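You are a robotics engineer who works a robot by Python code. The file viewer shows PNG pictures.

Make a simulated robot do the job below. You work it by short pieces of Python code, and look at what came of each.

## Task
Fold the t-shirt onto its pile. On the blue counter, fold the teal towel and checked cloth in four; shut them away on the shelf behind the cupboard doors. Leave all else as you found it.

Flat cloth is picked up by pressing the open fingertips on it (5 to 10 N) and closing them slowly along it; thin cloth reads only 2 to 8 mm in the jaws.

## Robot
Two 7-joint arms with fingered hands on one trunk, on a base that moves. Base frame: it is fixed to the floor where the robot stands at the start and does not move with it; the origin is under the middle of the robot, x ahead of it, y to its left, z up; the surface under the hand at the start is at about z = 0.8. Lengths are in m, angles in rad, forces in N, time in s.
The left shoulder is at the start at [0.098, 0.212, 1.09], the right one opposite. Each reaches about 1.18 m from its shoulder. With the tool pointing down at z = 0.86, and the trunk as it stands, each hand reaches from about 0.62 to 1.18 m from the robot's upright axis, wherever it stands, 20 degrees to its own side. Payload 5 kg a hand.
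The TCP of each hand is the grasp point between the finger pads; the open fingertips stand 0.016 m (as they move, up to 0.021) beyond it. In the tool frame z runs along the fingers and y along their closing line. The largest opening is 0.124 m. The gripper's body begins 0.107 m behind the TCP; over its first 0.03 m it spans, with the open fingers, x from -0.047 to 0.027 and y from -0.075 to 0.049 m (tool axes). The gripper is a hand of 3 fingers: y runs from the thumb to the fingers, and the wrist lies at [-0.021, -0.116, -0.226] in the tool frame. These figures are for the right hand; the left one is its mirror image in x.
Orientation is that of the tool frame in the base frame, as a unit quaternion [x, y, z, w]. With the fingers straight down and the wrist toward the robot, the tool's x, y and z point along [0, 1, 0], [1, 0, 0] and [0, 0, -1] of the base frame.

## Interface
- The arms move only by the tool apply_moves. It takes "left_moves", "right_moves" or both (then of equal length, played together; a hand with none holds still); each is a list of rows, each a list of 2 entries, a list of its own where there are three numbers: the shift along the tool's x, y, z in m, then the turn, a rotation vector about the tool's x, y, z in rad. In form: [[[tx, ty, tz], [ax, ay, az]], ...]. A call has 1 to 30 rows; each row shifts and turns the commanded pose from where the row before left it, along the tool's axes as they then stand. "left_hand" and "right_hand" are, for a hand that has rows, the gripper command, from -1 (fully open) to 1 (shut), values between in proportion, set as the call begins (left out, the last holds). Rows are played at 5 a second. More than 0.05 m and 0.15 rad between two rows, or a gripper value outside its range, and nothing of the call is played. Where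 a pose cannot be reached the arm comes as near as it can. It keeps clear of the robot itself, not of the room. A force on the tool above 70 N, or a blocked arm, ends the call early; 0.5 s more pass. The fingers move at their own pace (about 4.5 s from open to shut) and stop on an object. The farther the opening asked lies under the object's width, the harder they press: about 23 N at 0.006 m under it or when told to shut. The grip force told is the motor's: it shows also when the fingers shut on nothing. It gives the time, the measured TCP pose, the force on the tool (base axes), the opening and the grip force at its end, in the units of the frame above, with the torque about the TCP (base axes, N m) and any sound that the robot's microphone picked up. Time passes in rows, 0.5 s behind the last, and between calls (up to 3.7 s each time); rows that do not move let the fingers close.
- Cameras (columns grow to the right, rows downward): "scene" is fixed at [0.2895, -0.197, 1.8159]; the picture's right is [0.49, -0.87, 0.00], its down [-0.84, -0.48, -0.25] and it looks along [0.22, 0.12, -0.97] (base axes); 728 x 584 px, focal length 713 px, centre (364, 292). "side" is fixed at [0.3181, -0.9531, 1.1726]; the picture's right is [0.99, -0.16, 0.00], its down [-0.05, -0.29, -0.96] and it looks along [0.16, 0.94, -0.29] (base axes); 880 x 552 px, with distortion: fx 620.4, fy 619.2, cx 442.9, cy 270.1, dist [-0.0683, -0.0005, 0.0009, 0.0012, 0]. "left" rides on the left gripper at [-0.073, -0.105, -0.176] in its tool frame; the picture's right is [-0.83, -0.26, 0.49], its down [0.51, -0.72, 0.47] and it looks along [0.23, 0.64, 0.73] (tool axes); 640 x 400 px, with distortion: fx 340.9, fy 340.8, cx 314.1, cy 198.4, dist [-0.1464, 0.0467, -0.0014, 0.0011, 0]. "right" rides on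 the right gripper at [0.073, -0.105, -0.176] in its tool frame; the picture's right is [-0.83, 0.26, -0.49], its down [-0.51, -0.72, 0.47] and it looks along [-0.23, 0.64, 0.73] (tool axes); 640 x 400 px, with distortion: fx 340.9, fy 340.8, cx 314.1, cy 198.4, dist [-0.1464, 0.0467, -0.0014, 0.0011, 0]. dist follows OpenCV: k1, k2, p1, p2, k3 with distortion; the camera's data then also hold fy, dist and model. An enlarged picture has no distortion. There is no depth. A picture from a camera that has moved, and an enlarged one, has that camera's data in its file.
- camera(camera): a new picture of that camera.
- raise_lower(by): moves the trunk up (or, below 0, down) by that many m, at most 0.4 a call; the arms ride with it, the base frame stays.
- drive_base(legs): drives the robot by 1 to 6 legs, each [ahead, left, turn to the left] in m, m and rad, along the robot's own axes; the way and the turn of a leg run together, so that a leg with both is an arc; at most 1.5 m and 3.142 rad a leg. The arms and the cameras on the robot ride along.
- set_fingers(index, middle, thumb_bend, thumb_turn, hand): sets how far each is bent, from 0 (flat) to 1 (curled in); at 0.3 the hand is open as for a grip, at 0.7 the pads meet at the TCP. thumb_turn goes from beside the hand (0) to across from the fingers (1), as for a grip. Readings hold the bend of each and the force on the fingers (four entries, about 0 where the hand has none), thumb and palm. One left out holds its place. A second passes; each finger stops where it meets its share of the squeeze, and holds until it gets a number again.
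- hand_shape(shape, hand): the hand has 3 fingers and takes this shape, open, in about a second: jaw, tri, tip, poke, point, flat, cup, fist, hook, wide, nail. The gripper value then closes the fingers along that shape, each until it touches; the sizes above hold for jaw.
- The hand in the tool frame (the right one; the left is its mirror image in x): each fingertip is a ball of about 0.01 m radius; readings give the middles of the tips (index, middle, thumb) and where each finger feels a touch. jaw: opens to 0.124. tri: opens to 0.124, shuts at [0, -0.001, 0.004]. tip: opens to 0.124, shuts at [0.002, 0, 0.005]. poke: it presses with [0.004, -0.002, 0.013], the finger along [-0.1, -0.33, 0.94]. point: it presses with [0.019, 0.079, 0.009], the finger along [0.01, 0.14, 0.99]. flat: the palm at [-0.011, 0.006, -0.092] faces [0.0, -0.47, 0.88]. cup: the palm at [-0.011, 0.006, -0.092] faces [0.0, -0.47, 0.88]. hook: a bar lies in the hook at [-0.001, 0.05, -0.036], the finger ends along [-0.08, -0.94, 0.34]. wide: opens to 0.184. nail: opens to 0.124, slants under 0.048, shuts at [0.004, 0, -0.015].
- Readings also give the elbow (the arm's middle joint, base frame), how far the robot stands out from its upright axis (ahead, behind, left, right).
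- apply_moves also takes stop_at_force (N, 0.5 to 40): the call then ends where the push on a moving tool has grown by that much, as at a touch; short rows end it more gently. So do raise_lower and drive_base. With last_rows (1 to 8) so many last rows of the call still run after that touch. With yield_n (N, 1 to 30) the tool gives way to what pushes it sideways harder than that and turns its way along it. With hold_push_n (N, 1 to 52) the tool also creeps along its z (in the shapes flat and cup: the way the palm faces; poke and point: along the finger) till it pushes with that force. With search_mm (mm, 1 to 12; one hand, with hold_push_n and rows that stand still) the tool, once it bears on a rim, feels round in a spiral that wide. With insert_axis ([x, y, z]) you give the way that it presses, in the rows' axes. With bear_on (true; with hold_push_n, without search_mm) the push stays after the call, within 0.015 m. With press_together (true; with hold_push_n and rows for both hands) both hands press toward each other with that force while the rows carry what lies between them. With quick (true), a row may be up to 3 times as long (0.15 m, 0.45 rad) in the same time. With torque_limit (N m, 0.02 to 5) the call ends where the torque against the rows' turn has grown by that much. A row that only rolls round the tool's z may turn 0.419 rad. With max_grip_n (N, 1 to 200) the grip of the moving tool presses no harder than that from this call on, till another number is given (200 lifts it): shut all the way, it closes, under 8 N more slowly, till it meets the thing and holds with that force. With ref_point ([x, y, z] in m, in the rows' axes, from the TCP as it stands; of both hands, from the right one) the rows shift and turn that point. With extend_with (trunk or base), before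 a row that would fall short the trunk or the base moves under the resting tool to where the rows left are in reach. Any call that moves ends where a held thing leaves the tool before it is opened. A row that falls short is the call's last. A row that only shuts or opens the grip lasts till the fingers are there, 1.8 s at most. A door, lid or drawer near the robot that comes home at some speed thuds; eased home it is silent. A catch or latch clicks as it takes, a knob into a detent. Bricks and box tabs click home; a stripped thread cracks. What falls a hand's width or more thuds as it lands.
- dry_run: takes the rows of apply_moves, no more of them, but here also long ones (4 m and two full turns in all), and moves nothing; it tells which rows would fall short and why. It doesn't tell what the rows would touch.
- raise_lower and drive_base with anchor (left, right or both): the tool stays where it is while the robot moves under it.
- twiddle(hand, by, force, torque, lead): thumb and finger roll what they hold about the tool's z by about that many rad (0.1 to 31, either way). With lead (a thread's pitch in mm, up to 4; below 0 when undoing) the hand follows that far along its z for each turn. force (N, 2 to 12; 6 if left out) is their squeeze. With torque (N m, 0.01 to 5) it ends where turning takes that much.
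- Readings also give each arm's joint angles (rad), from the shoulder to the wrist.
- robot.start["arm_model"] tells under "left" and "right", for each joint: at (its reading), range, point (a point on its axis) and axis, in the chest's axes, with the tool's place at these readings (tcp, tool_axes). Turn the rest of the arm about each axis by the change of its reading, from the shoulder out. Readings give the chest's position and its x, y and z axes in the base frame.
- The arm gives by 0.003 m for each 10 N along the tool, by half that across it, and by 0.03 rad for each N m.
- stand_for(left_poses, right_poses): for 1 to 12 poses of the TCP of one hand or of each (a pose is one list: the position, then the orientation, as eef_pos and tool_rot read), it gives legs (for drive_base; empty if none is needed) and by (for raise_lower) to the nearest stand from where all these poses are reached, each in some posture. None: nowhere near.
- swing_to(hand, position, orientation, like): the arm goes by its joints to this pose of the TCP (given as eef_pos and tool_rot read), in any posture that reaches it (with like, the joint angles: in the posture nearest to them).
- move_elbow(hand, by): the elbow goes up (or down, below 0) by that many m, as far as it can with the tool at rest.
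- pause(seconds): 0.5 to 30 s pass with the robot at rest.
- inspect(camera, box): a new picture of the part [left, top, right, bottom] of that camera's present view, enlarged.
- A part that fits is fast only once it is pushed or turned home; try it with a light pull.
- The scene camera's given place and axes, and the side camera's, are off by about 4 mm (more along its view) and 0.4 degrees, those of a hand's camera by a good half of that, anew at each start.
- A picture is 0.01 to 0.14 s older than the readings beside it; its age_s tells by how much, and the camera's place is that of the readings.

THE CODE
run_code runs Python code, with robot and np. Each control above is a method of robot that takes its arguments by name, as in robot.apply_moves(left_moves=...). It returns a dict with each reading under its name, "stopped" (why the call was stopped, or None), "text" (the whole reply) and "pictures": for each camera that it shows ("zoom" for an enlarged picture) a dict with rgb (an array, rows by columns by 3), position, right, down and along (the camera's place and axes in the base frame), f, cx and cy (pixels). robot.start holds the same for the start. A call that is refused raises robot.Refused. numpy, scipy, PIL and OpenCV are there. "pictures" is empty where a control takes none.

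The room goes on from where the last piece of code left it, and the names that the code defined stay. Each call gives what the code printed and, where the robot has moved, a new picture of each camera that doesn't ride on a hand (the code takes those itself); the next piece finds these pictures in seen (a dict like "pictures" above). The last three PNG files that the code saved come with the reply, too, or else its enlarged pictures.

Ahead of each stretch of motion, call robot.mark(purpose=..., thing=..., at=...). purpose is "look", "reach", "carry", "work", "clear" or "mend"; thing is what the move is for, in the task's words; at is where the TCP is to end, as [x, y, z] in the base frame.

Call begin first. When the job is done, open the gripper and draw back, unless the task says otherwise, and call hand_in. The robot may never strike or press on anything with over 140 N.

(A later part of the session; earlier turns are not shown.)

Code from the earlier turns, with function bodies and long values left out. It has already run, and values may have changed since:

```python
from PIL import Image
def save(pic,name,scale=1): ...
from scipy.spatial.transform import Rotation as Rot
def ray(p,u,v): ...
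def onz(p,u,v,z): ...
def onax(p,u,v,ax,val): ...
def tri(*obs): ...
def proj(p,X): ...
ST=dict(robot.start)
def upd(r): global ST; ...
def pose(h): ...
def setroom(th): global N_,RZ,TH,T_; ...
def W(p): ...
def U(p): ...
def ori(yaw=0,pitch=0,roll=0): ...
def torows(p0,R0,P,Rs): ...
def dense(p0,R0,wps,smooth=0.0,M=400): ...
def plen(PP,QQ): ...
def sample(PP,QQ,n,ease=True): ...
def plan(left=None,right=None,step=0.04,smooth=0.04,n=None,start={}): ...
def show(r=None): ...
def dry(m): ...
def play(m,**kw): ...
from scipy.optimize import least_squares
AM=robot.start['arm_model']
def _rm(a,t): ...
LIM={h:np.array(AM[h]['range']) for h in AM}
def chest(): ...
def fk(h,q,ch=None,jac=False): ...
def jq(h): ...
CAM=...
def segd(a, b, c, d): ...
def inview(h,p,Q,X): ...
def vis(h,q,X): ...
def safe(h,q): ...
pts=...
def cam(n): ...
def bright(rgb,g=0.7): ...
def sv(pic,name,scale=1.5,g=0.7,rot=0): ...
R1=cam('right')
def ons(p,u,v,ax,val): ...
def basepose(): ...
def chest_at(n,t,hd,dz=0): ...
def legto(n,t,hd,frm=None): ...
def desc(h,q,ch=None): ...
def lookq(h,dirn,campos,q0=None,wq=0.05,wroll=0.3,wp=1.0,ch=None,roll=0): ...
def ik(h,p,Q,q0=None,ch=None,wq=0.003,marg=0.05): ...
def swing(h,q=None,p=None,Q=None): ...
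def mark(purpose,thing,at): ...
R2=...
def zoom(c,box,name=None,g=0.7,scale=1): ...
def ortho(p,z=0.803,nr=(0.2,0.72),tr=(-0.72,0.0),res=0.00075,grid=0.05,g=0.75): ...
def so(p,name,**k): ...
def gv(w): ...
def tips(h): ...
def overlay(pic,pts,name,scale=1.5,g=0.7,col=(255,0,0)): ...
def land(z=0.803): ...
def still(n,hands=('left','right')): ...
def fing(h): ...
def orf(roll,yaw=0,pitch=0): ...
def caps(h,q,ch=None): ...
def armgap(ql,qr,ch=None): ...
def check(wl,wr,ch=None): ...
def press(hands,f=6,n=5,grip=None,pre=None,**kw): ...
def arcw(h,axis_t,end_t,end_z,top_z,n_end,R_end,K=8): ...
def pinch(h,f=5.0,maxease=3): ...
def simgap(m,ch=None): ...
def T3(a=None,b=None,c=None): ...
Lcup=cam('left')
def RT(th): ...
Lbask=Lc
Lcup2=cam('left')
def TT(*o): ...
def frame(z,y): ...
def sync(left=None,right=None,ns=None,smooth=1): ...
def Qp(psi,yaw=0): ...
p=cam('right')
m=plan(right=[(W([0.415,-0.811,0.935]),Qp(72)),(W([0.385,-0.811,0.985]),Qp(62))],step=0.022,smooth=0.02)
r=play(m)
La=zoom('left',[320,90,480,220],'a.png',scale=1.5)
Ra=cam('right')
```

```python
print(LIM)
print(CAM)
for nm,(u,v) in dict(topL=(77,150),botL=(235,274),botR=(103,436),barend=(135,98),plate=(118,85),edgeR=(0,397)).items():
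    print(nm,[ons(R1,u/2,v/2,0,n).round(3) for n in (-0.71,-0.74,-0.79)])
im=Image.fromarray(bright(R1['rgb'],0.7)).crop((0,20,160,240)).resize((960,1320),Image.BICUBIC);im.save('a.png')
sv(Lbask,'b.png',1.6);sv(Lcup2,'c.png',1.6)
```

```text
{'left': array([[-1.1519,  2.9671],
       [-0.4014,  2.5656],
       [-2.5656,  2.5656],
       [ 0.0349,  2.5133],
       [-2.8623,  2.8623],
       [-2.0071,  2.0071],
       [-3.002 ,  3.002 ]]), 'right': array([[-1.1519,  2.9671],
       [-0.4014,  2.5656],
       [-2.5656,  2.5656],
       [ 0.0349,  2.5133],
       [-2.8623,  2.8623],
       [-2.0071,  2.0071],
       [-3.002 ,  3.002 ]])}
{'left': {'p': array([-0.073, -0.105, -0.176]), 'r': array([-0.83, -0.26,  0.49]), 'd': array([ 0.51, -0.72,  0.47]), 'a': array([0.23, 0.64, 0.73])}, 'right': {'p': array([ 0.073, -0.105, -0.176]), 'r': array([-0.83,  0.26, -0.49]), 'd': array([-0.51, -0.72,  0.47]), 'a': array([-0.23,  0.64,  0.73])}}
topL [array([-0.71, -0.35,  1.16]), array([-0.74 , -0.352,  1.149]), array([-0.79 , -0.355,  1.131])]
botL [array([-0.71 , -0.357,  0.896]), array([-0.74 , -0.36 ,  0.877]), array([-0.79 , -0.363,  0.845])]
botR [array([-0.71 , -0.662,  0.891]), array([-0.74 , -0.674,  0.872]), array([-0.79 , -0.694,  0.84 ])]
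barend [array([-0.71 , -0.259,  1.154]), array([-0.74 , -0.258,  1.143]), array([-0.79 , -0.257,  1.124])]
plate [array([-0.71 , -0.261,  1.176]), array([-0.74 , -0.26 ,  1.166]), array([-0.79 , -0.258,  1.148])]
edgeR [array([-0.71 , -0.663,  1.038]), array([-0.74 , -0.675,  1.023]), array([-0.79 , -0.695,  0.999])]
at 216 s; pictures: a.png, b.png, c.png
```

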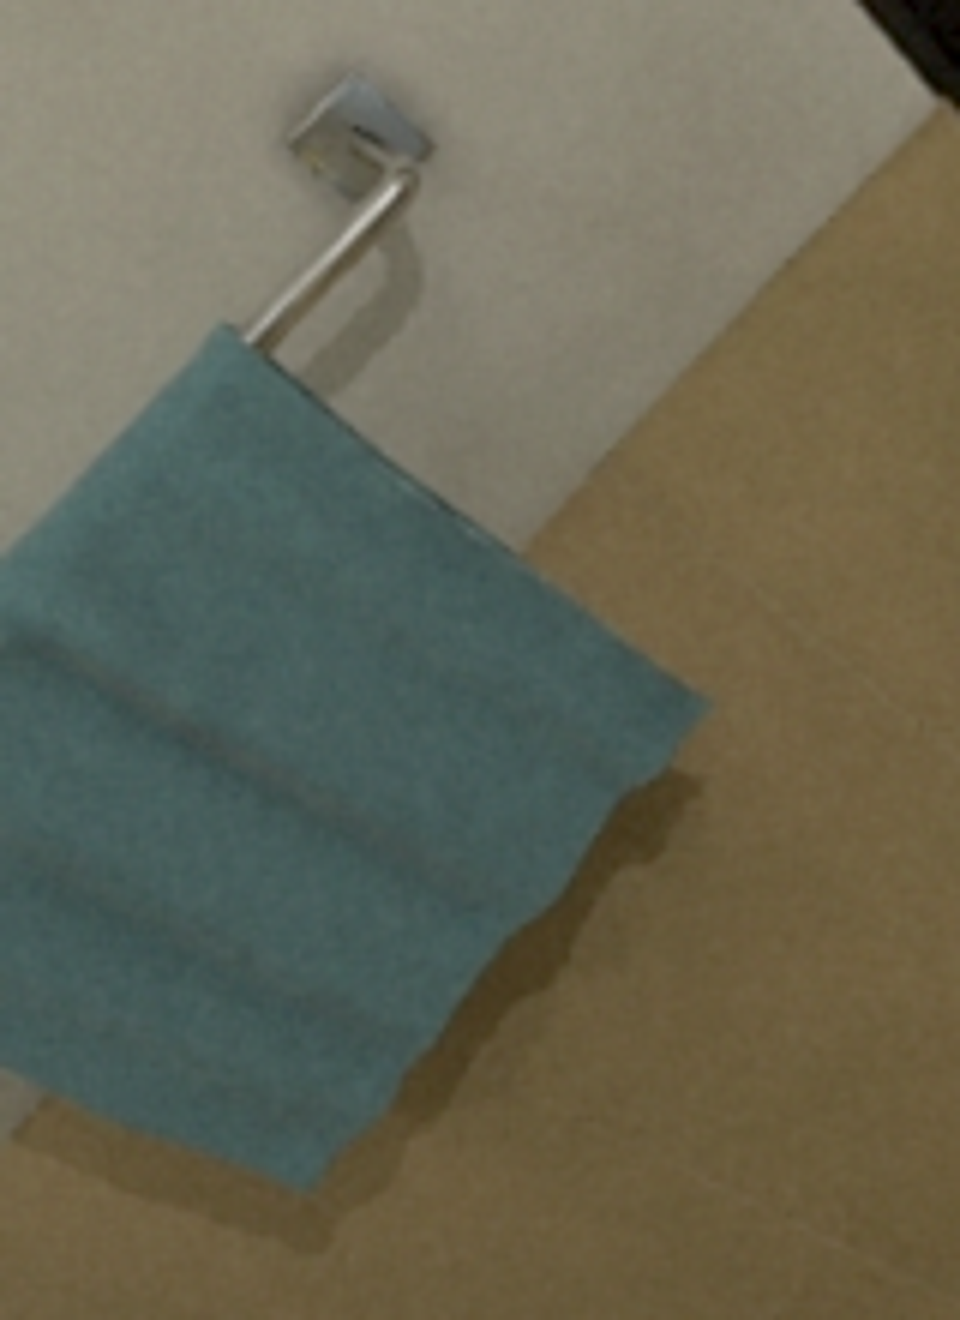

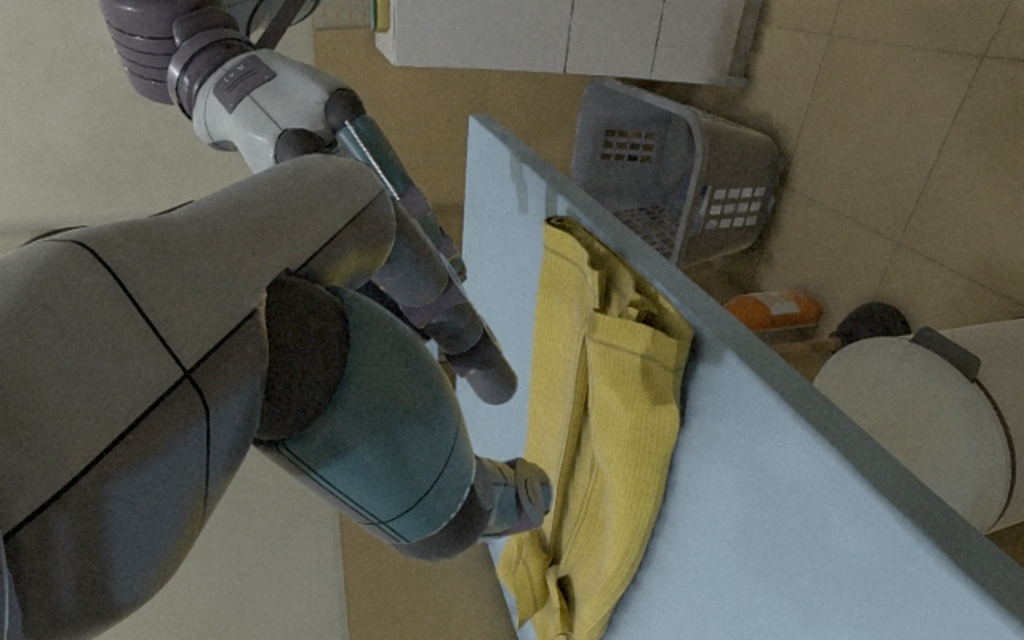

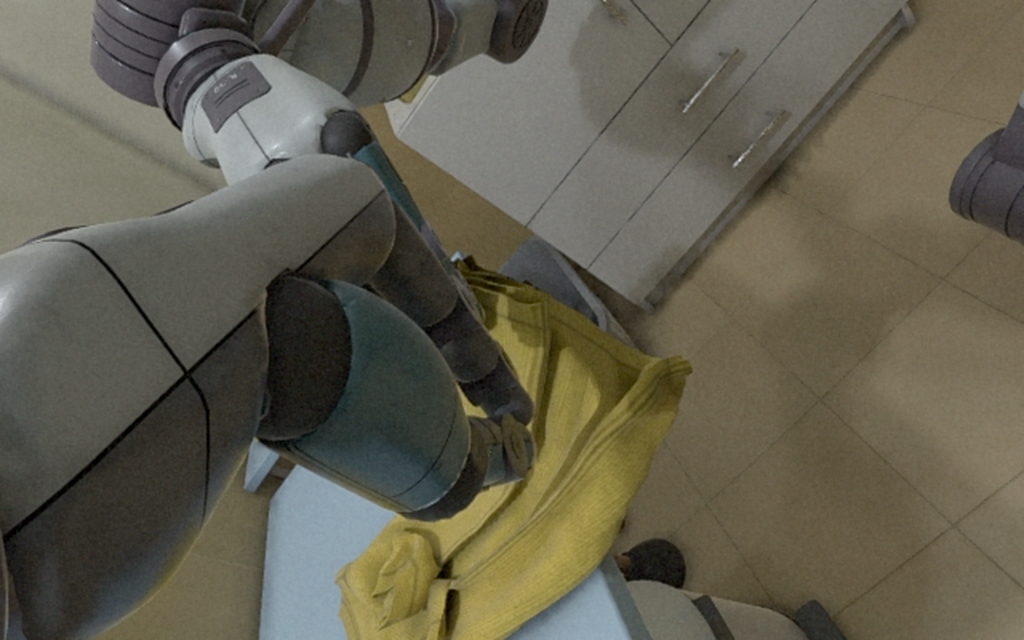

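```python
SG={'left':1,'right':-1}
def RB(hd): return Rot.from_euler('z',hd,degrees=True)
def rel(b,f,l,z):
    "robot-relative point -> base frame; b=(n,t,hd deg)"
    return W(np.array([b[0],b[1],0])+RB(b[2]).apply([f,l,z]))
def relQ(b,z,y): return frame(RB(b[2]).apply(z),RB(b[2]).apply(y))
def torel(b,p): return RB(b[2]).inv().apply(U(p)-np.array([b[0],b[1],0]))
def bnow():
    b=basepose();return (b[0],b[1],np.degrees(b[2]))
def rdesc(b,h,q,ch=None):
    p,Q,pts=fk(h,q,ch);e=torel(b,pts[3]);w=torel(b,pts[5])
    print(' ',h,'q',np.round(q,2),'tcp',torel(b,p).round(2),'elb',e.round(2),'r%.2f'%np.hypot(*e[:2]),'wr',w.round(2),'r%.2f'%np.hypot(*w[:2]),'cam',RB(b[2]).inv().apply(U(Q@CAM[h]['a'])).round(2))
def ike(h,p,Q,ez,q0=None,ch=None,we=0.3,marg=0.08):
    q0=jq(h) if q0 is None else q0;Qm=Q.as_matrix()
    def f(q):
        a,A,pts=fk(h,q,ch);return np.r_[3*(a-p),Rot.from_matrix(A@Qm.T).as_rotvec(),we*(pts[3][2]-ez),0.002*(q-q0)]
    s=least_squares(f,np.clip(q0,LIM[h][:,0]+marg+.01,LIM[h][:,1]-marg-.01),bounds=(LIM[h][:,0]+marg,LIM[h][:,1]-marg))
    return s.x,np.linalg.norm(s.fun[:6])
b=bnow();print(b)
ch=chest_at(b[0],b[1],b[2],0.12)
ql0=jq('left')
for zz,yy in [((0.45,0.55,-0.7),(1,0,0)),((0.0,0.75,-0.65),(1,0,0)),((0.3,0.9,-0.3),(1,0,0)),((0.7,0.3,-0.65),(1,0,0))]:
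  for z in(1.12,1.22):
    print(zz,z)
    h='left';s=SG[h]
    q,e=ike(h,rel(b,0.52,s*0.2,z),relQ(b,(zz[0],-s*zz[1],zz[2]),yy),1.0,ql0,ch);print(round(e,3),end='');rdesc(b,h,q,ch)
print(AM['left']['at'],AM['right']['at'])
```

```text
(np.float64(-0.3094784271864788), np.float64(-0.3519313471491043), np.float64(-0.08304775991503202))
(0.45, 0.55, -0.7) 1.12
0.31  left q [ 0.37  0.86  0.21  2.43  0.92 -0.86  0.92] tcp [0.59 0.24 1.1 ] elb [0.06 0.58 1.  ] r0.58 wr [0.41 0.38 1.2 ] r0.56 cam [ 0.87 -0.21 -0.44]
(0.45, 0.55, -0.7) 1.22
0.332  left q [ 0.84  0.79  0.22  2.43  1.1  -1.39  0.99] tcp [0.6  0.24 1.23] elb [0.21 0.56 1.  ] r0.60 wr [0.43 0.38 1.35] r0.57 cam [ 0.83 -0.2  -0.51]
(0.0, 0.75, -0.65) 1.12
0.042  left q [ 0.5   0.86  0.24  2.43  1.35 -1.2   0.94] tcp [0.53 0.21 1.12] elb [0.1  0.58 1.  ] r0.59 wr [0.42 0.39 1.25] r0.57 cam [ 0.62 -0.42 -0.65]
(0.0, 0.75, -0.65) 1.22
0.045  left q [ 0.83  0.79  0.26  2.43  1.43 -1.5   1.09] tcp [0.53 0.21 1.22] elb [0.21 0.56 1.  ] r0.60 wr [0.42 0.39 1.35] r0.58 cam [ 0.62 -0.42 -0.66]
(0.3, 0.9, -0.3) 1.12
0.107  left q [ 0.13  0.82  0.29  2.43  1.29 -0.55  0.99] tcp [0.54 0.21 1.11] elb [-0.01  0.57  1.  ] r0.57 wr [0.37 0.4  1.14] r0.55 cam [ 0.81 -0.46 -0.36]
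(0.3, 0.9, -0.3) 1.22
0.183  left q [-1.07  1.44  1.39  2.43  2.78  0.03 -0.05] tcp [0.56 0.23 1.21] elb [0.05 0.69 1.3 ] r0.69 wr [0.4  0.42 1.23] r0.58 cam [ 0.79 -0.51 -0.34]
(0.7, 0.3, -0.65) 1.12
0.411  left q [ 0.21  0.86 -0.04  2.43 -0.28 -0.5   1.52] tcp [0.61 0.24 1.05] elb [0.01 0.57 1.  ] r0.57 wr [0.37 0.33 1.08] r0.50 cam [ 1.    0.02 -0.05]
(0.7, 0.3, -0.65) 1.22
0.5  left q [ 0.71  0.83  0.15  2.43  0.77 -1.04  0.86] tcp [0.65 0.26 1.22] elb [0.17 0.57 1.  ] r0.59 wr [0.44 0.37 1.29] r0.57 cam [ 0.96 -0.07 -0.25]
[2.52636, 0.80809, -1.37148, 2.28254, 1.37689, -1.68494, 1.44321] [2.35462, 1.39679, -0.90495, 2.34886, -1.50116, 1.76191, -2.21465]
at 216 s; pictures: none, as the robot has not moved
```

```python
def tuck(h,ch,b,q0,zmin,camdir,rmax=0.5,wq=0.02,wc=0.5):
    s=SG[h]
    def f(q):
        p,Q,pts=fk(h,q,ch);e=torel(b,pts[3]);w=torel(b,pts[5]);t=torel(b,p)
        k=torel(b,p+Q@np.array([0,0.06,-0.04]))
        a=RB(b[2]).inv().apply(U(Q@CAM[h]['a']))
        r=[np.hypot(*e[:2])+0.06,np.hypot(*w[:2])+0.06,np.hypot(*t[:2])+0.03,np.hypot(*k[:2])+0.02]
        return np.r_[10*np.maximum(0,np.array(r)-rmax),10*np.maximum(0,zmin-np.array([e[2]-0.06,w[2]-0.06,t[2]-0.1])),10*max(0,0.36-s*e[1]),10*max(0,0.09-s*t[1]),10*max(0,0.3-t[0]),10*max(0,0.25-w[0]),wc*(a-np.array(camdir)/np.linalg.norm(camdir)),wq*(q-q0)]
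    r=least_squares(f,np.clip(q0,LIM[h][:,0]+.1,LIM[h][:,1]-.1),bounds=(LIM[h][:,0]+.09,LIM[h][:,1]-.09));return r.x,r.cost
for dz in (0.1,0.18):
    ch=chest_at(b[0],b[1],b[2],dz)
    for rm in (0.5,0.55):
        q,c=tuck('left',ch,b,np.array([0.4,0.5,0.2,2.3,1.3,-1.0,0.9]),0.88,(0.8,-0.35,-0.45),rm);print(dz,rm,round(c,4),end='');rdesc(b,'left',q,ch)
print(U(pts[0]) if 'pts' in globals() else '', U(fk('left',jq('left'))[2]).round(3))
```

```text
0.1 0.5 0.0176  left q [-0.21  0.38  0.28  2.42  1.87 -0.71  0.04] tcp [0.39 0.15 0.98] elb [-0.19  0.4   0.94] r0.44 wr [0.25 0.36 0.97] r0.44 cam [ 0.75 -0.62 -0.22]
0.1 0.55 0.0057  left q [-0.2   0.38  0.47  2.42  1.75 -0.79  0.2 ] tcp [0.41 0.22 0.98] elb [-0.19  0.4   0.94] r0.44 wr [0.25 0.42 1.  ] r0.49 cam [ 0.78 -0.52 -0.34]
0.18 0.5 0.0026  left q [-0.17  0.33  0.04  2.42  1.25 -0.55  0.3 ] tcp [0.41 0.09 0.98] elb [-0.18  0.37  1.  ] r0.41 wr [0.25 0.28 1.02] r0.38 cam [ 0.8  -0.47 -0.38]
0.18 0.55 0.0001  left q [-0.13  0.31  0.13  2.42  1.06 -0.59  0.62] tcp [0.45 0.14 0.98] elb [-0.17  0.36  0.99] r0.40 wr [0.26 0.31 1.03] r0.40 cam [ 0.81 -0.36 -0.46]
[ 0.1219 -0.1058  1.0905] [[-0.228 -0.225  1.187]
 [-0.228 -0.141  1.187]
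 [-0.156 -0.059  1.094]
 [ 0.042  0.122  0.89 ]
 [ 0.174  0.087  0.938]
 [ 0.409 -0.027  1.086]
 [ 0.428 -0.077  1.072]]
at 216 s; pictures: none, as the robot has not moved
```

```python
ch=chest_at(b[0],b[1],b[2],0.15)
qTL,c=tuck('left',ch,b,np.array([-0.13,0.31,0.13,2.42,1.06,-0.59,0.62]),0.89,(0.85,-0.3,-0.4),0.53);rdesc(b,'left',qTL,ch)
rdesc(b,'right',qTL,ch)
qTR=qTL.copy()
for h,qt in(('left',qTL),('right',qTR)):
    for s_ in np.linspace(0,1,6): desc(h,jq(h)+(qt-jq(h))*s_,ch)
print(armgap(qTL,qTR,ch))
```

```text
left q [-0.14  0.32 -0.07  2.42  0.97 -0.29  0.89] tcp [0.45 0.09 0.99] elb [-0.18  0.36  0.96] r0.40 wr [0.25 0.24 0.98] r0.35 cam [ 0.86 -0.39 -0.31]
  right q [-0.14  0.32 -0.07  2.42  0.97 -0.29  0.89] tcp [ 0.45 -0.09  0.99] elb [-0.18 -0.36  0.96] r0.40 wr [ 0.25 -0.24  0.98] r0.35 cam [ 0.86  0.39 -0.31]
 q [ 1.19  0.61 -0.37  1.72  1.69 -1.07 -0.75] tcp [ 0.47 -0.25  1.13] cam [ 0.33 -0.1   1.2 ] along [ 0.55 -0.81 -0.18] right [-0.74 -0.38 -0.55] elb [0.04 0.12 1.04] wr [ 0.41 -0.03  1.24]
 q [ 0.92  0.55 -0.31  1.86  1.55 -0.91 -0.43] tcp [ 0.41 -0.29  1.05] cam [ 0.27 -0.15  1.13] along [ 0.63 -0.74 -0.21] right [-0.77 -0.59 -0.23] elb [-0.04  0.1   0.97] wr [ 0.34 -0.06  1.13]
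 q [ 0.66  0.49 -0.25  2.    1.4  -0.76 -0.1 ] tcp [ 0.34 -0.31  0.99] cam [ 0.2  -0.18  1.09] along [ 0.7  -0.67 -0.24] right [-0.66 -0.74  0.11] elb [-0.14  0.08  0.92] wr [ 0.25 -0.08  1.05]
 q [ 0.39  0.44 -0.19  2.14  1.26 -0.6   0.23] tcp [ 0.28 -0.32  0.97] cam [ 0.13 -0.18  1.06] along [ 0.76 -0.58 -0.27] right [-0.45 -0.78  0.43] elb [-0.26  0.06  0.9 ] wr [ 0.15 -0.1   1.  ]
 q [ 0.12  0.38 -0.13  2.28  1.11 -0.44  0.56] tcp [ 0.21 -0.3   0.97] cam [ 0.06 -0.17  1.06] along [ 0.82 -0.49 -0.29] right [-0.18 -0.71  0.68] elb [-0.38  0.03  0.91] wr [ 0.04 -0.11  0.98]
 q [-0.14  0.32 -0.07  2.42  0.97 -0.29  0.89] tcp [ 0.14 -0.26  0.99] cam [-0.02 -0.15  1.08] along [ 0.86 -0.39 -0.31] right [ 0.06 -0.53  0.84] elb [-0.49  0.01  0.96] wr [-0.06 -0.11  0.98]
 q [ 1.93  1.44 -1.36  2.1   1.29 -1.27 -2.44] tcp [ 0.38 -0.81  1.13] cam [ 0.28 -0.88  1.31] along [ 0.34  0.23 -0.91] right [-0.56  0.83 -0.  ] elb [-0.13 -1.03  1.33] wr [ 0.24 -0.79  1.34]
 q [ 1.51  1.21 -1.1   2.17  1.22 -1.07 -1.78] tcp [ 0.38 -0.63  1.03] cam [ 0.25 -0.75  1.17] along [ 0.4   0.54 -0.74] right [-0.26  0.84  0.47] elb [-0.06 -1.    1.24] wr [ 0.25 -0.68  1.25]
 q [ 1.1   0.99 -0.84  2.23  1.16 -0.88 -1.11] tcp [ 0.3  -0.46  0.96] cam [ 0.16 -0.6   1.06] along [ 0.46  0.75 -0.47] right [0.24 0.4  0.88] elb [-0.06 -0.95  1.11] wr [ 0.2  -0.59  1.16]
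 q [ 0.68  0.77 -0.59  2.3   1.1  -0.68 -0.44] tcp [ 0.21 -0.35  0.96] cam [ 0.07 -0.49  1.04] along [ 0.59  0.76 -0.25] right [ 0.7  -0.34  0.62] elb [-0.15 -0.88  0.99] wr [ 0.14 -0.56  1.09]
 q [ 0.27  0.54 -0.33  2.36  1.03 -0.48  0.22] tcp [ 0.17 -0.34  0.99] cam [ 0.02 -0.47  1.08] along [ 0.76  0.61 -0.21] right [ 0.57 -0.79 -0.23] elb [-0.31 -0.8   0.93] wr [ 0.05 -0.56  1.03]
 q [-0.14  0.32 -0.07  2.42  0.97 -0.29  0.89] tcp [ 0.14 -0.44  0.99] cam [-0.02 -0.56  1.08] along [ 0.86  0.39 -0.31] right [-0.06 -0.53 -0.84] elb [-0.49 -0.71  0.96] wr [-0.06 -0.6   0.98]
(np.float64(0.119), 'fing', 'fing')
at 216 s; pictures: none, as the robot has not moved
```

```python
qT=np.array([-0.13,0.33,0.16,2.40,0.97,-0.38,0.85]);rdesc(b,'left',qT,ch)
mark('clear','t-shirt',fk('right',qT,ch)[0])
r=upd(robot.raise_lower(by=0.15));show(r)
r=swing('right',qT);show(r)
mark('reach','teal towel',fk('left',qT)[0])
r=swing('left',qT);show(r)
print(jq('left'),jq('right'))
for h in SG: rdesc(bnow(),h,jq(h))
La=cam('left');Ra=cam('right');sv(La,'a.png');sv(Ra,'b.png')
```

```text
left q [-0.13  0.33  0.16  2.4   0.97 -0.38  0.85] tcp [0.49 0.19 0.98] elb [-0.17  0.37  0.96] r0.41 wr [0.27 0.32 1.  ] r0.42 cam [ 0.9  -0.23 -0.36]
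stopped: None | clock 218.8 | sound []
left room [ 0.471  -0.2497  1.1283] z-ax [ 0.21 -0.58 -0.79] y-ax [ 0.27 -0.74  0.62] F [-1.   0.9 -1.3] w 0.0304 gf 0.2 elb [0.02 0.07 1.04]
right room [ 0.3863 -0.8108  1.1334] z-ax [ 0.88  0.   -0.47] y-ax [-0.47 -0.   -0.88] F [-0.1  1.4  3. ] w 0.0351 gf 0.1 elb [-0.13 -1.02  1.28]
base room [-0.3095 -0.3519] -0.1 chest [-0.2958 -0.3522  1.3515] out [0.82, 0.26, 0.51, 0.75]
Traceback (most recent call last):
  File "code91", line 4, in <module>
    r=swing('right',qT);show(r)
  File "code11", line 8, in swing
    return upd(robot.swing_to(hand=h,position=[float(x) for x in p],orientation=Q.as_quat().tolist(),**kw))
               ~~~~~~~~~~~~~~^^^^^^^^^^^^^^^^^^^^^^^^^^^^^^^^^^^^^^^^^^^^^^^^^^^^^^^^^^^^^^^^^^^^^^^^^^^^^
Refused: it found no way there; nothing moved
at 219 s; pictures: scene, side
```

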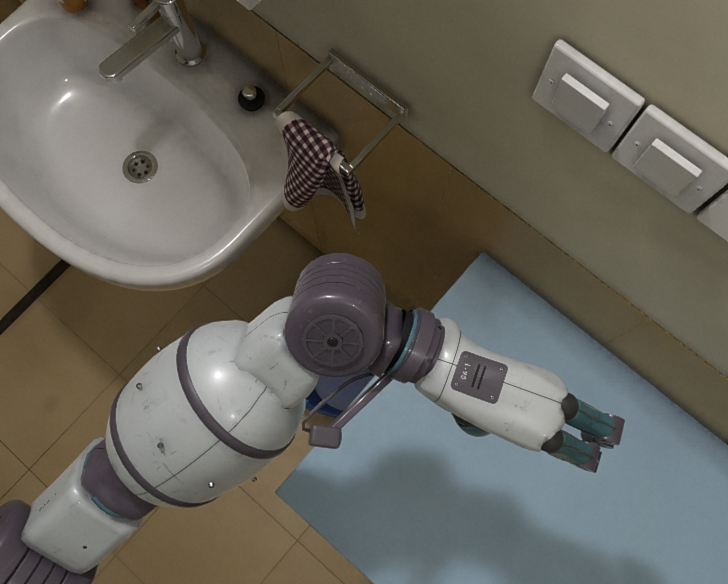

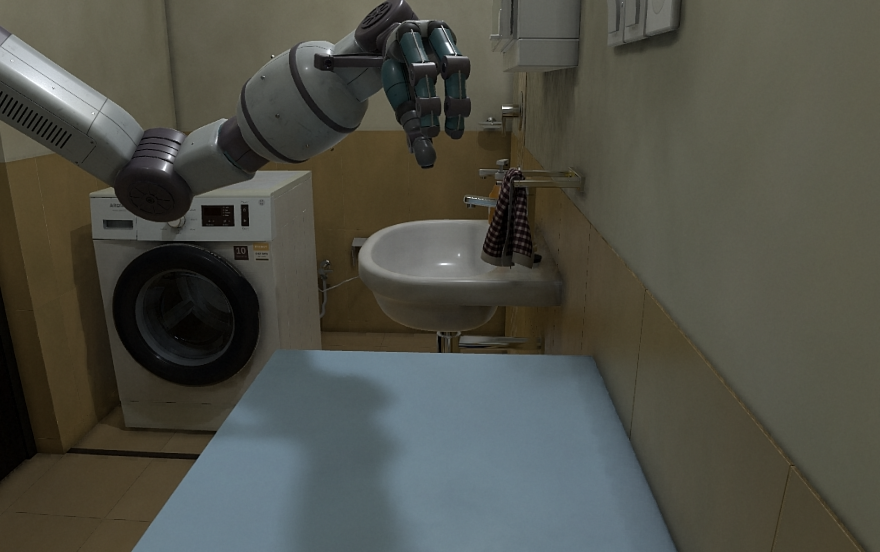

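```python
b=bnow();print(np.array(ST['chest axes']).round(2),ST['trunk travel left (down, up)'],jq('left'),jq('right'))
for h in SG: rdesc(b,h,qT)
qT=np.array([0.05,0.42,0.16,2.33,0.97,-0.5,0.8])
for h in SG: rdesc(b,h,qT)
def jpath(h,qt,K=6,q0=None,ch=None):
    q0=jq(h) if q0 is None else q0;w=[]
    for s_ in np.linspace(0,1,K+1)[1:]:
        p,Q,_=fk(h,q0+(qt-q0)*s_,ch);w.append((p,Rot.from_matrix(Q)))
    return w
m=plan(left=jpath('left',qT),right=jpath('right',qT),step=0.045);print(len(m['left_moves']))
print(simgap(m))
r=dry({k:v[:30] for k,v in m.items()})
```

```text
[[ 0.95 -0.19 -0.25]
 [ 0.2   0.98  0.  ]
 [ 0.24 -0.05  0.97]] [-0.53, 0.034] [ 0.949  0.482 -0.304  1.557  1.637 -1.175 -0.84 ] [ 1.236  1.295 -0.897  1.981  1.215 -1.372 -2.512]
  left q [-0.13  0.33  0.16  2.4   0.97 -0.38  0.85] tcp [0.52 0.19 1.12] elb [-0.1   0.37  0.92] r0.39 wr [0.31 0.32 1.08] r0.45 cam [ 0.97 -0.23 -0.09]
  right q [-0.13  0.33  0.16  2.4   0.97 -0.38  0.85] tcp [ 0.52 -0.19  1.12] elb [-0.1  -0.37  0.92] r0.39 wr [ 0.31 -0.32  1.08] r0.45 cam [ 0.97  0.23 -0.09]
  left q [ 0.05  0.42  0.16  2.33  0.97 -0.5   0.8 ] tcp [0.58 0.2  1.14] elb [-0.02  0.41  0.91] r0.41 wr [0.37 0.35 1.12] r0.51 cam [ 0.96 -0.25 -0.1 ]
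  right q [ 0.05  0.42  0.16  2.33  0.97 -0.5   0.8 ] tcp [ 0.58 -0.2   1.14] elb [-0.02 -0.41  0.91] r0.41 wr [ 0.37 -0.35  1.12] r0.51 cam [ 0.96  0.26 -0.1 ]
32
((np.float64(0.232), 'fing', 'fing'), 19, {'left': array([ 0.0947,  0.218 ,  0.255 ,  2.33  ,  1.0671, -0.6889,  0.5931]), 'right': array([ 0.0623,  0.3558,  0.1897,  2.33  ,  1.0117, -0.5584,  0.7243])})
every row is in reach
left fingertips at the last pose, as now bent (base frame): [[0.266, -0.21, 1.151], [0.273, -0.203, 1.129], [0.222, -0.218, 1.124]]
right fingertips at the last pose, as now bent (base frame): [[0.183, -0.592, 1.154], [0.187, -0.603, 1.133], [0.143, -0.57, 1.122]]
at 219 s; pictures: scene, side
```

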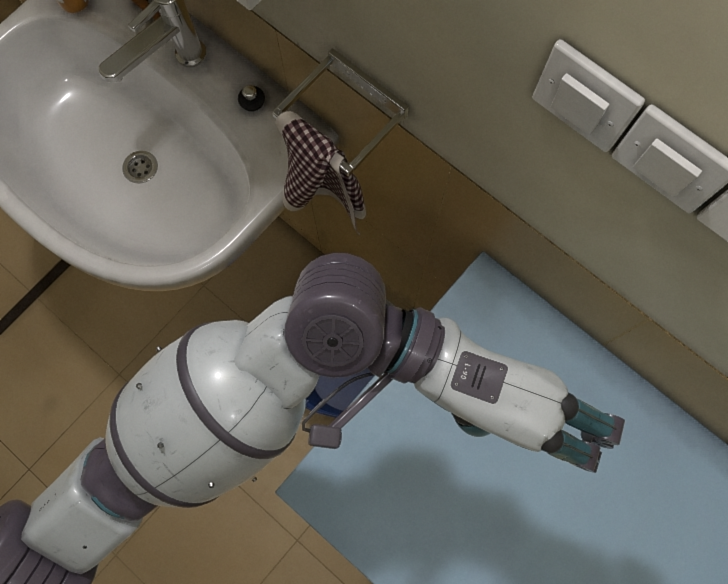

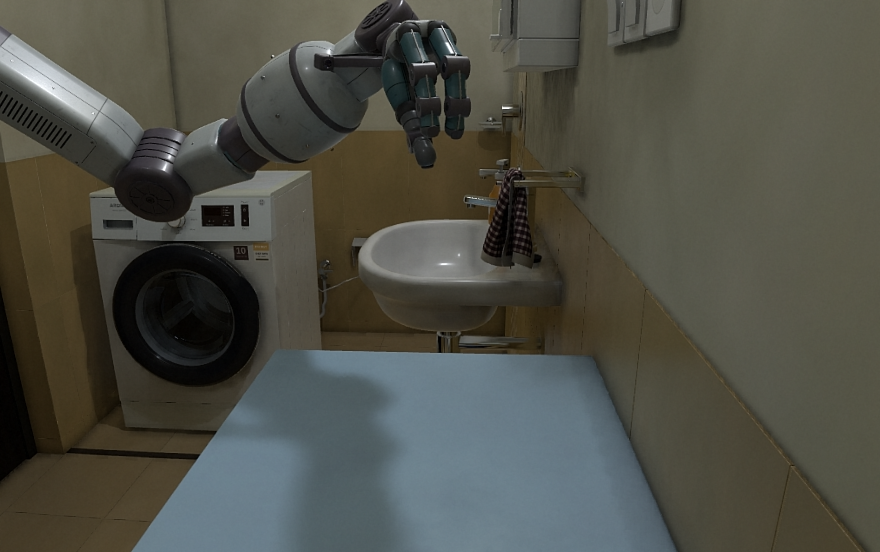

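```python
for q in ([-0.3,0.42,0.1,2.35,0.97,-0.45,0.85],[-0.22,0.45,0.05,2.35,1.1,-0.6,0.7],[-0.35,0.45,0.05,2.38,1.0,-0.5,0.8]):
    rdesc(b,'left',np.array(q))
qT=np.array([-0.33,0.43,0.08,2.37,1.0,-0.5,0.8])
for h in SG: rdesc(b,h,qT)
m=plan(left=jpath('left',qT),right=jpath('right',qT),n=30)
print(max(np.linalg.norm(r_[0]) for v in m.values() for r_ in v),max(np.linalg.norm(r_[1]) for v in m.values() for r_ in v))
g=simgap(m);print(g)
for h in SG:
    rdesc(b,h,g[2][h])
    print([U(w[0]).round(2) for w in jpath(h,qT)])
r=dry(m)
```

```text
left q [-0.3   0.42  0.1   2.35  0.97 -0.45  0.85] tcp [0.47 0.17 0.98] elb [-0.17  0.41  0.96] r0.44 wr [0.27 0.32 1.01] r0.42 cam [ 0.87 -0.31 -0.39]
  left q [-0.22  0.45  0.05  2.35  1.1  -0.6   0.7 ] tcp [0.46 0.13 0.98] elb [-0.13  0.42  0.95] r0.44 wr [0.29 0.31 1.03] r0.43 cam [ 0.79 -0.45 -0.42]
  left q [-0.35  0.45  0.05  2.38  1.   -0.5   0.8 ] tcp [0.43 0.14 0.96] elb [-0.18  0.42  0.97] r0.46 wr [0.25 0.31 1.01] r0.39 cam [ 0.8  -0.39 -0.45]
  left q [-0.33  0.43  0.08  2.37  1.   -0.5   0.8 ] tcp [0.44 0.15 0.97] elb [-0.18  0.41  0.96] r0.45 wr [0.25 0.32 1.01] r0.41 cam [ 0.82 -0.36 -0.43]
  right q [-0.33  0.43  0.08  2.37  1.   -0.5   0.8 ] tcp [ 0.44 -0.15  0.97] elb [-0.18 -0.41  0.96] r0.45 wr [ 0.25 -0.32  1.01] r0.41 cam [ 0.82  0.36 -0.43]
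0.03517695053293875 0.14400420788228582
((np.float64(0.174), 'fing', 'fing'), 19, {'left': array([-0.3035,  0.232 ,  0.1727,  2.37  ,  1.0925, -0.6856,  0.6086]), 'right': array([-0.3307,  0.4379,  0.0763,  2.37  ,  0.9942, -0.4929,  0.8096])})
  left q [-0.3   0.23  0.17  2.37  1.09 -0.69  0.61] tcp [0.44 0.15 0.97] elb [-0.18  0.33  0.93] r0.37 wr [0.25 0.32 1.01] r0.41 cam [ 0.82 -0.36 -0.43]
[array([ 0.42, -0.26,  1.06]), array([ 0.37, -0.26,  1.  ]), array([ 0.31, -0.25,  0.97]), array([ 0.25, -0.24,  0.95]), array([ 0.19, -0.22,  0.95]), array([ 0.13, -0.2 ,  0.97])]
  right q [-0.33  0.44  0.08  2.37  0.99 -0.49  0.81] tcp [ 0.44 -0.15  0.97] elb [-0.17 -0.42  0.97] r0.45 wr [ 0.25 -0.32  1.01] r0.41 cam [ 0.82  0.36 -0.43]
[array([ 0.37, -0.7 ,  1.06]), array([ 0.33, -0.6 ,  0.99]), array([ 0.27, -0.52,  0.95]), array([ 0.21, -0.46,  0.94]), array([ 0.17, -0.46,  0.95]), array([ 0.13, -0.5 ,  0.97])]
every row is in reach
left fingertips at the last pose, as now bent (base frame): [[0.115, -0.225, 0.976], [0.114, -0.219, 0.953], [0.065, -0.231, 0.969]]
right fingertips at the last pose, as now bent (base frame): [[0.057, -0.528, 0.975], [0.053, -0.534, 0.952], [0.009, -0.502, 0.968]]
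at 219 s; pictures: scene, side
```

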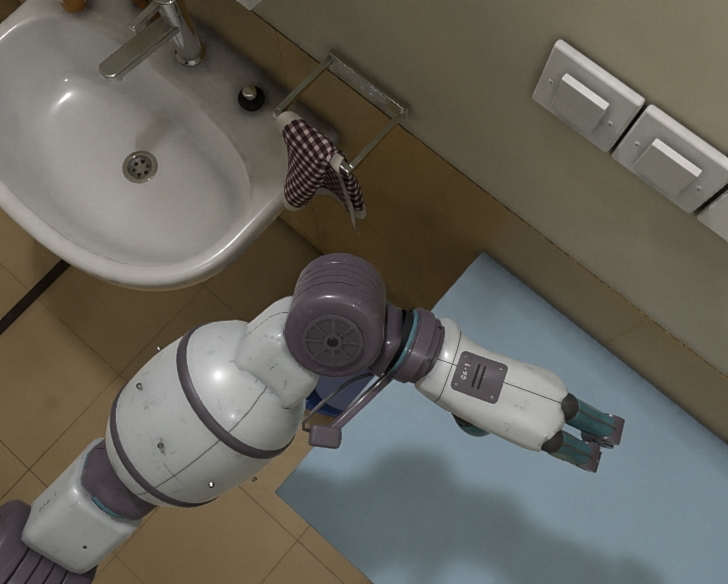

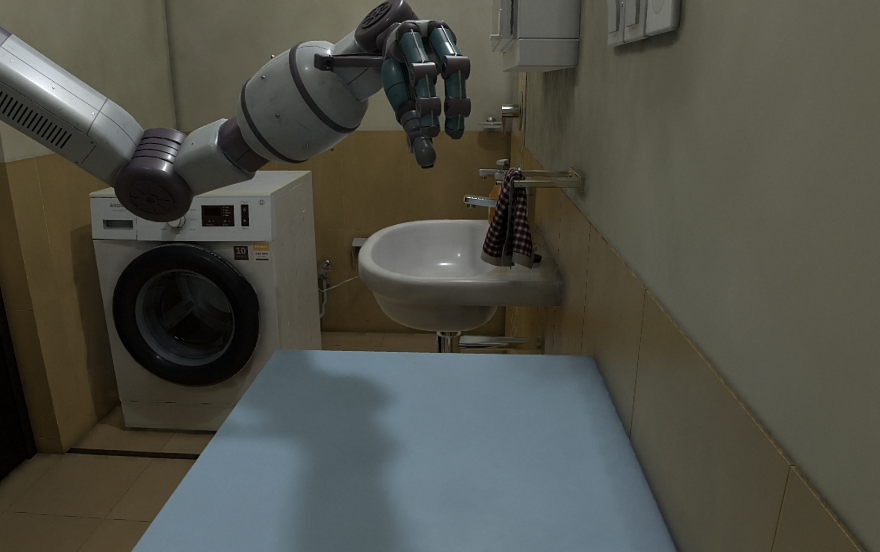

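```python
mark('reach','teal towel',fk('right',qT)[0])
r=play(m,left_hand=gv(0.05),right_hand=gv(0.05));show(r)
b=bnow()
for h in SG: rdesc(b,h,jq(h))
La=cam('left');Ra=cam('right');sv(La,'a.png');sv(Ra,'b.png')
```

```text
stopped: None | clock 225.3 | sound []
left room [ 0.1317 -0.2005  0.9703] z-ax [ 0.35 -0.89 -0.29] y-ax [ 0.93  0.36 -0.01] F [-1.7  0.2 -0.5] w 0.0491 gf 0.0 elb [-0.49 -0.01  0.94]
right room [ 0.1333 -0.5041  0.9684] z-ax [ 0.35  0.89 -0.29] y-ax [ 0.93 -0.36 -0.  ] F [1.7 0.1 3. ] w 0.0498 gf 0.1 elb [-0.48 -0.78  0.97]
base room [-0.3095 -0.3519] -0.1 chest [-0.2966 -0.3524  1.351 ] out [0.5, 0.26, 0.44, 0.52]
  left q [-0.31  0.26  0.16  2.38  1.08 -0.66  0.64] tcp [0.44 0.15 0.97] elb [-0.18  0.34  0.94] r0.39 wr [0.25 0.32 1.02] r0.41 cam [ 0.82 -0.36 -0.43]
  right q [-0.33  0.47  0.06  2.37  0.96 -0.47  0.86] tcp [ 0.44 -0.15  0.97] elb [-0.17 -0.43  0.97] r0.46 wr [ 0.25 -0.32  1.01] r0.41 cam [ 0.83  0.36 -0.43]
at 225 s; pictures: scene, side, a.png, b.png
```

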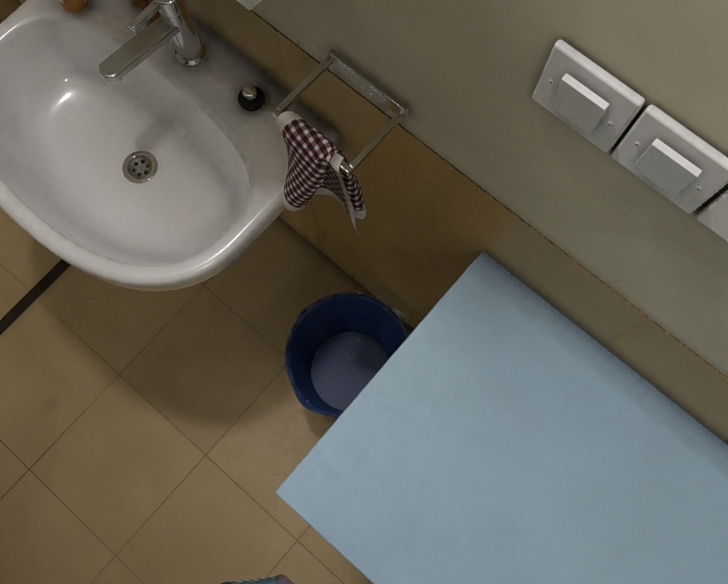

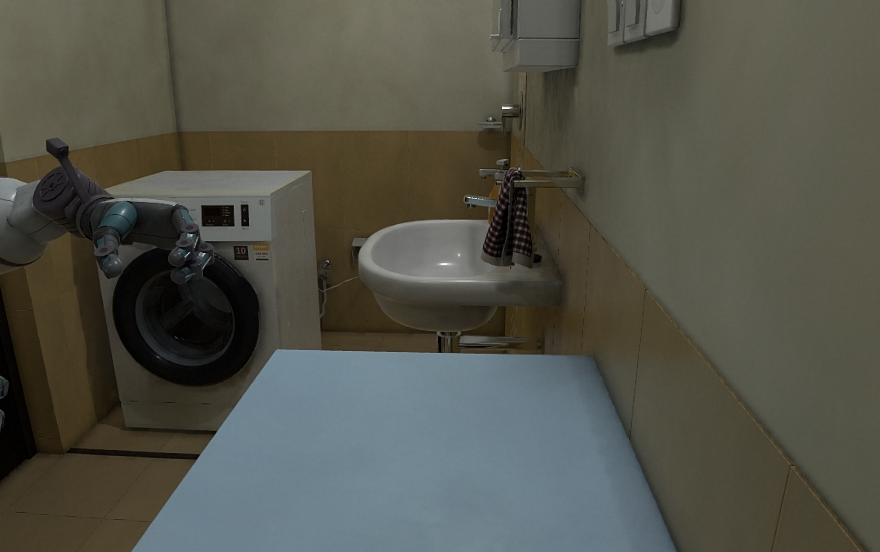

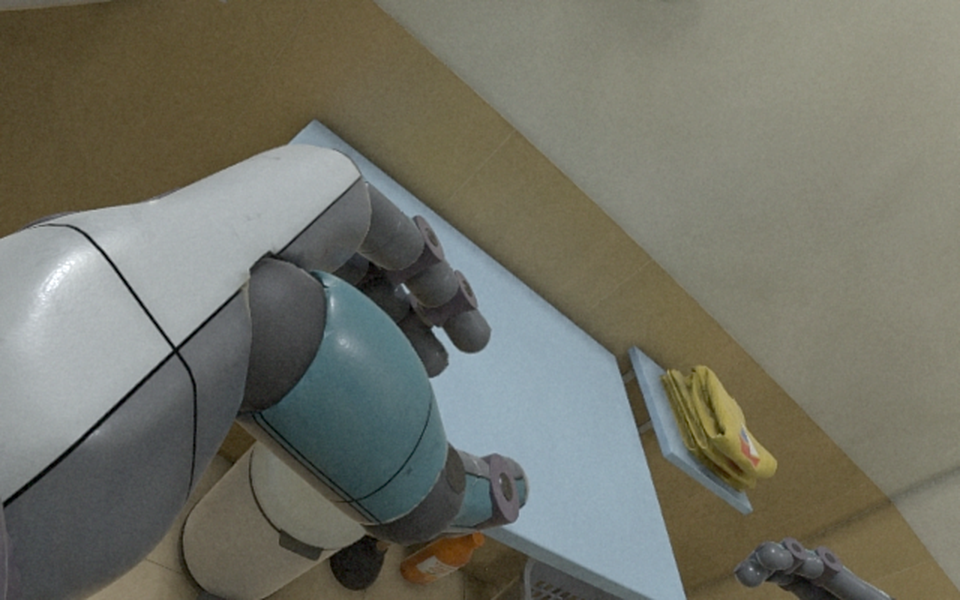

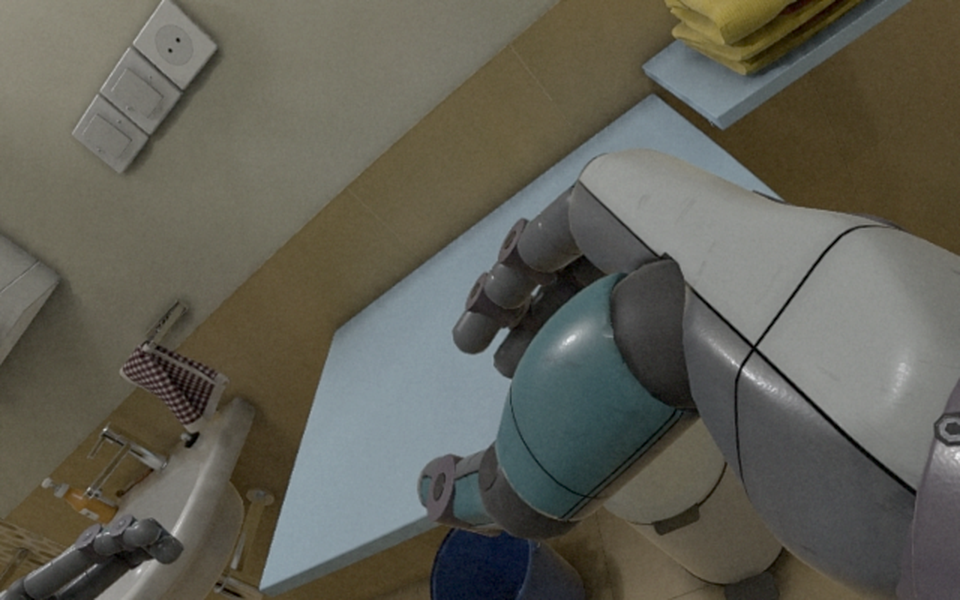

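```python
Kc_r=zoom('right',[60,180,180,310]);Kc_s=zoom('scene',[255,90,395,240]);Kc_d=zoom('side',[455,150,575,280])
l1=legto(-0.15,-0.39,-25);l2=legto(-0.145,-0.46,-95,frm=(-0.15,-0.39,-25));print(l1,l2)
mark('reach','teal towel',rel((-0.145,-0.46,-95),0.44,-0.15,0.97))
r=upd(robot.drive_base(legs=[l1,l2]));show(r);print(r['text'][:600])
Cl=cam('left');Cr=cam('right');sv(Cl,'a.png',2);sv(Cr,'b.png',2)
```

```text
[0.16523861973705498, -0.002550060912991121, -0.43488285615165934] [0.06722539084865367, -0.03266375338442685, -1.2217304763960308]
stopped: None | clock 230.1 | sound []
left room [-0.0261 -0.9125  0.9699] z-ax [-0.92 -0.28 -0.29] y-ax [ 0.29 -0.96 -0.01] F [ 0.1  1.5 -0.5] w 0.0491 gf 0.1 elb [ 0.21 -0.3   0.94]
right room [-0.3288 -0.8904  0.9681] z-ax [ 0.86 -0.42 -0.29] y-ax [-0.43 -0.9  -0.  ] F [-0.1 -1.5  2.9] w 0.0498 gf 0.0 elb [-0.56 -0.26  0.97]
base room [-0.1413 -0.4629] -94.5 chest [-0.1449 -0.4733  1.351 ] out [0.5, 0.26, 0.44, 0.52]
clock: 230.1
left_eef_pos: [-0.2065, -0.8892, 0.9699]
left_tool_rot: [0.801, 0.04, -0.596, 0.025]
left_ft_force: [0.4, 1.5, -0.5]
left_ft_torque: [-0.08, 0.12, 0.21]
left_grip_width: 0.0491
left_finger_force: 0.1
left_shape: jaw
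left_bend: [0.54, 0.54, 0.55, 1.0]
left_finger forces: [0.0, 0.1, 0.1, 0.0, 0.0, 0.0]
left_fingertips: [[-0.0095, 0.0344, 0.0053], [0.0157, 0.0345, 0.0053], [0.0001, -0.0357, 0.0038]]
left_joint angles: [-0.307, 0.264, 0.161, 2.375, 1.079, -0.661, 0.641]
left_elbow: [0.147, -0.3409, 0.9372]
right_eef_pos: [-0.4988, -0.8075, 0.9681]
right_tool_rot: [0.76, -0.257, 0.566,
at 230 s; pictures: scene, side, a.png, b.png
```

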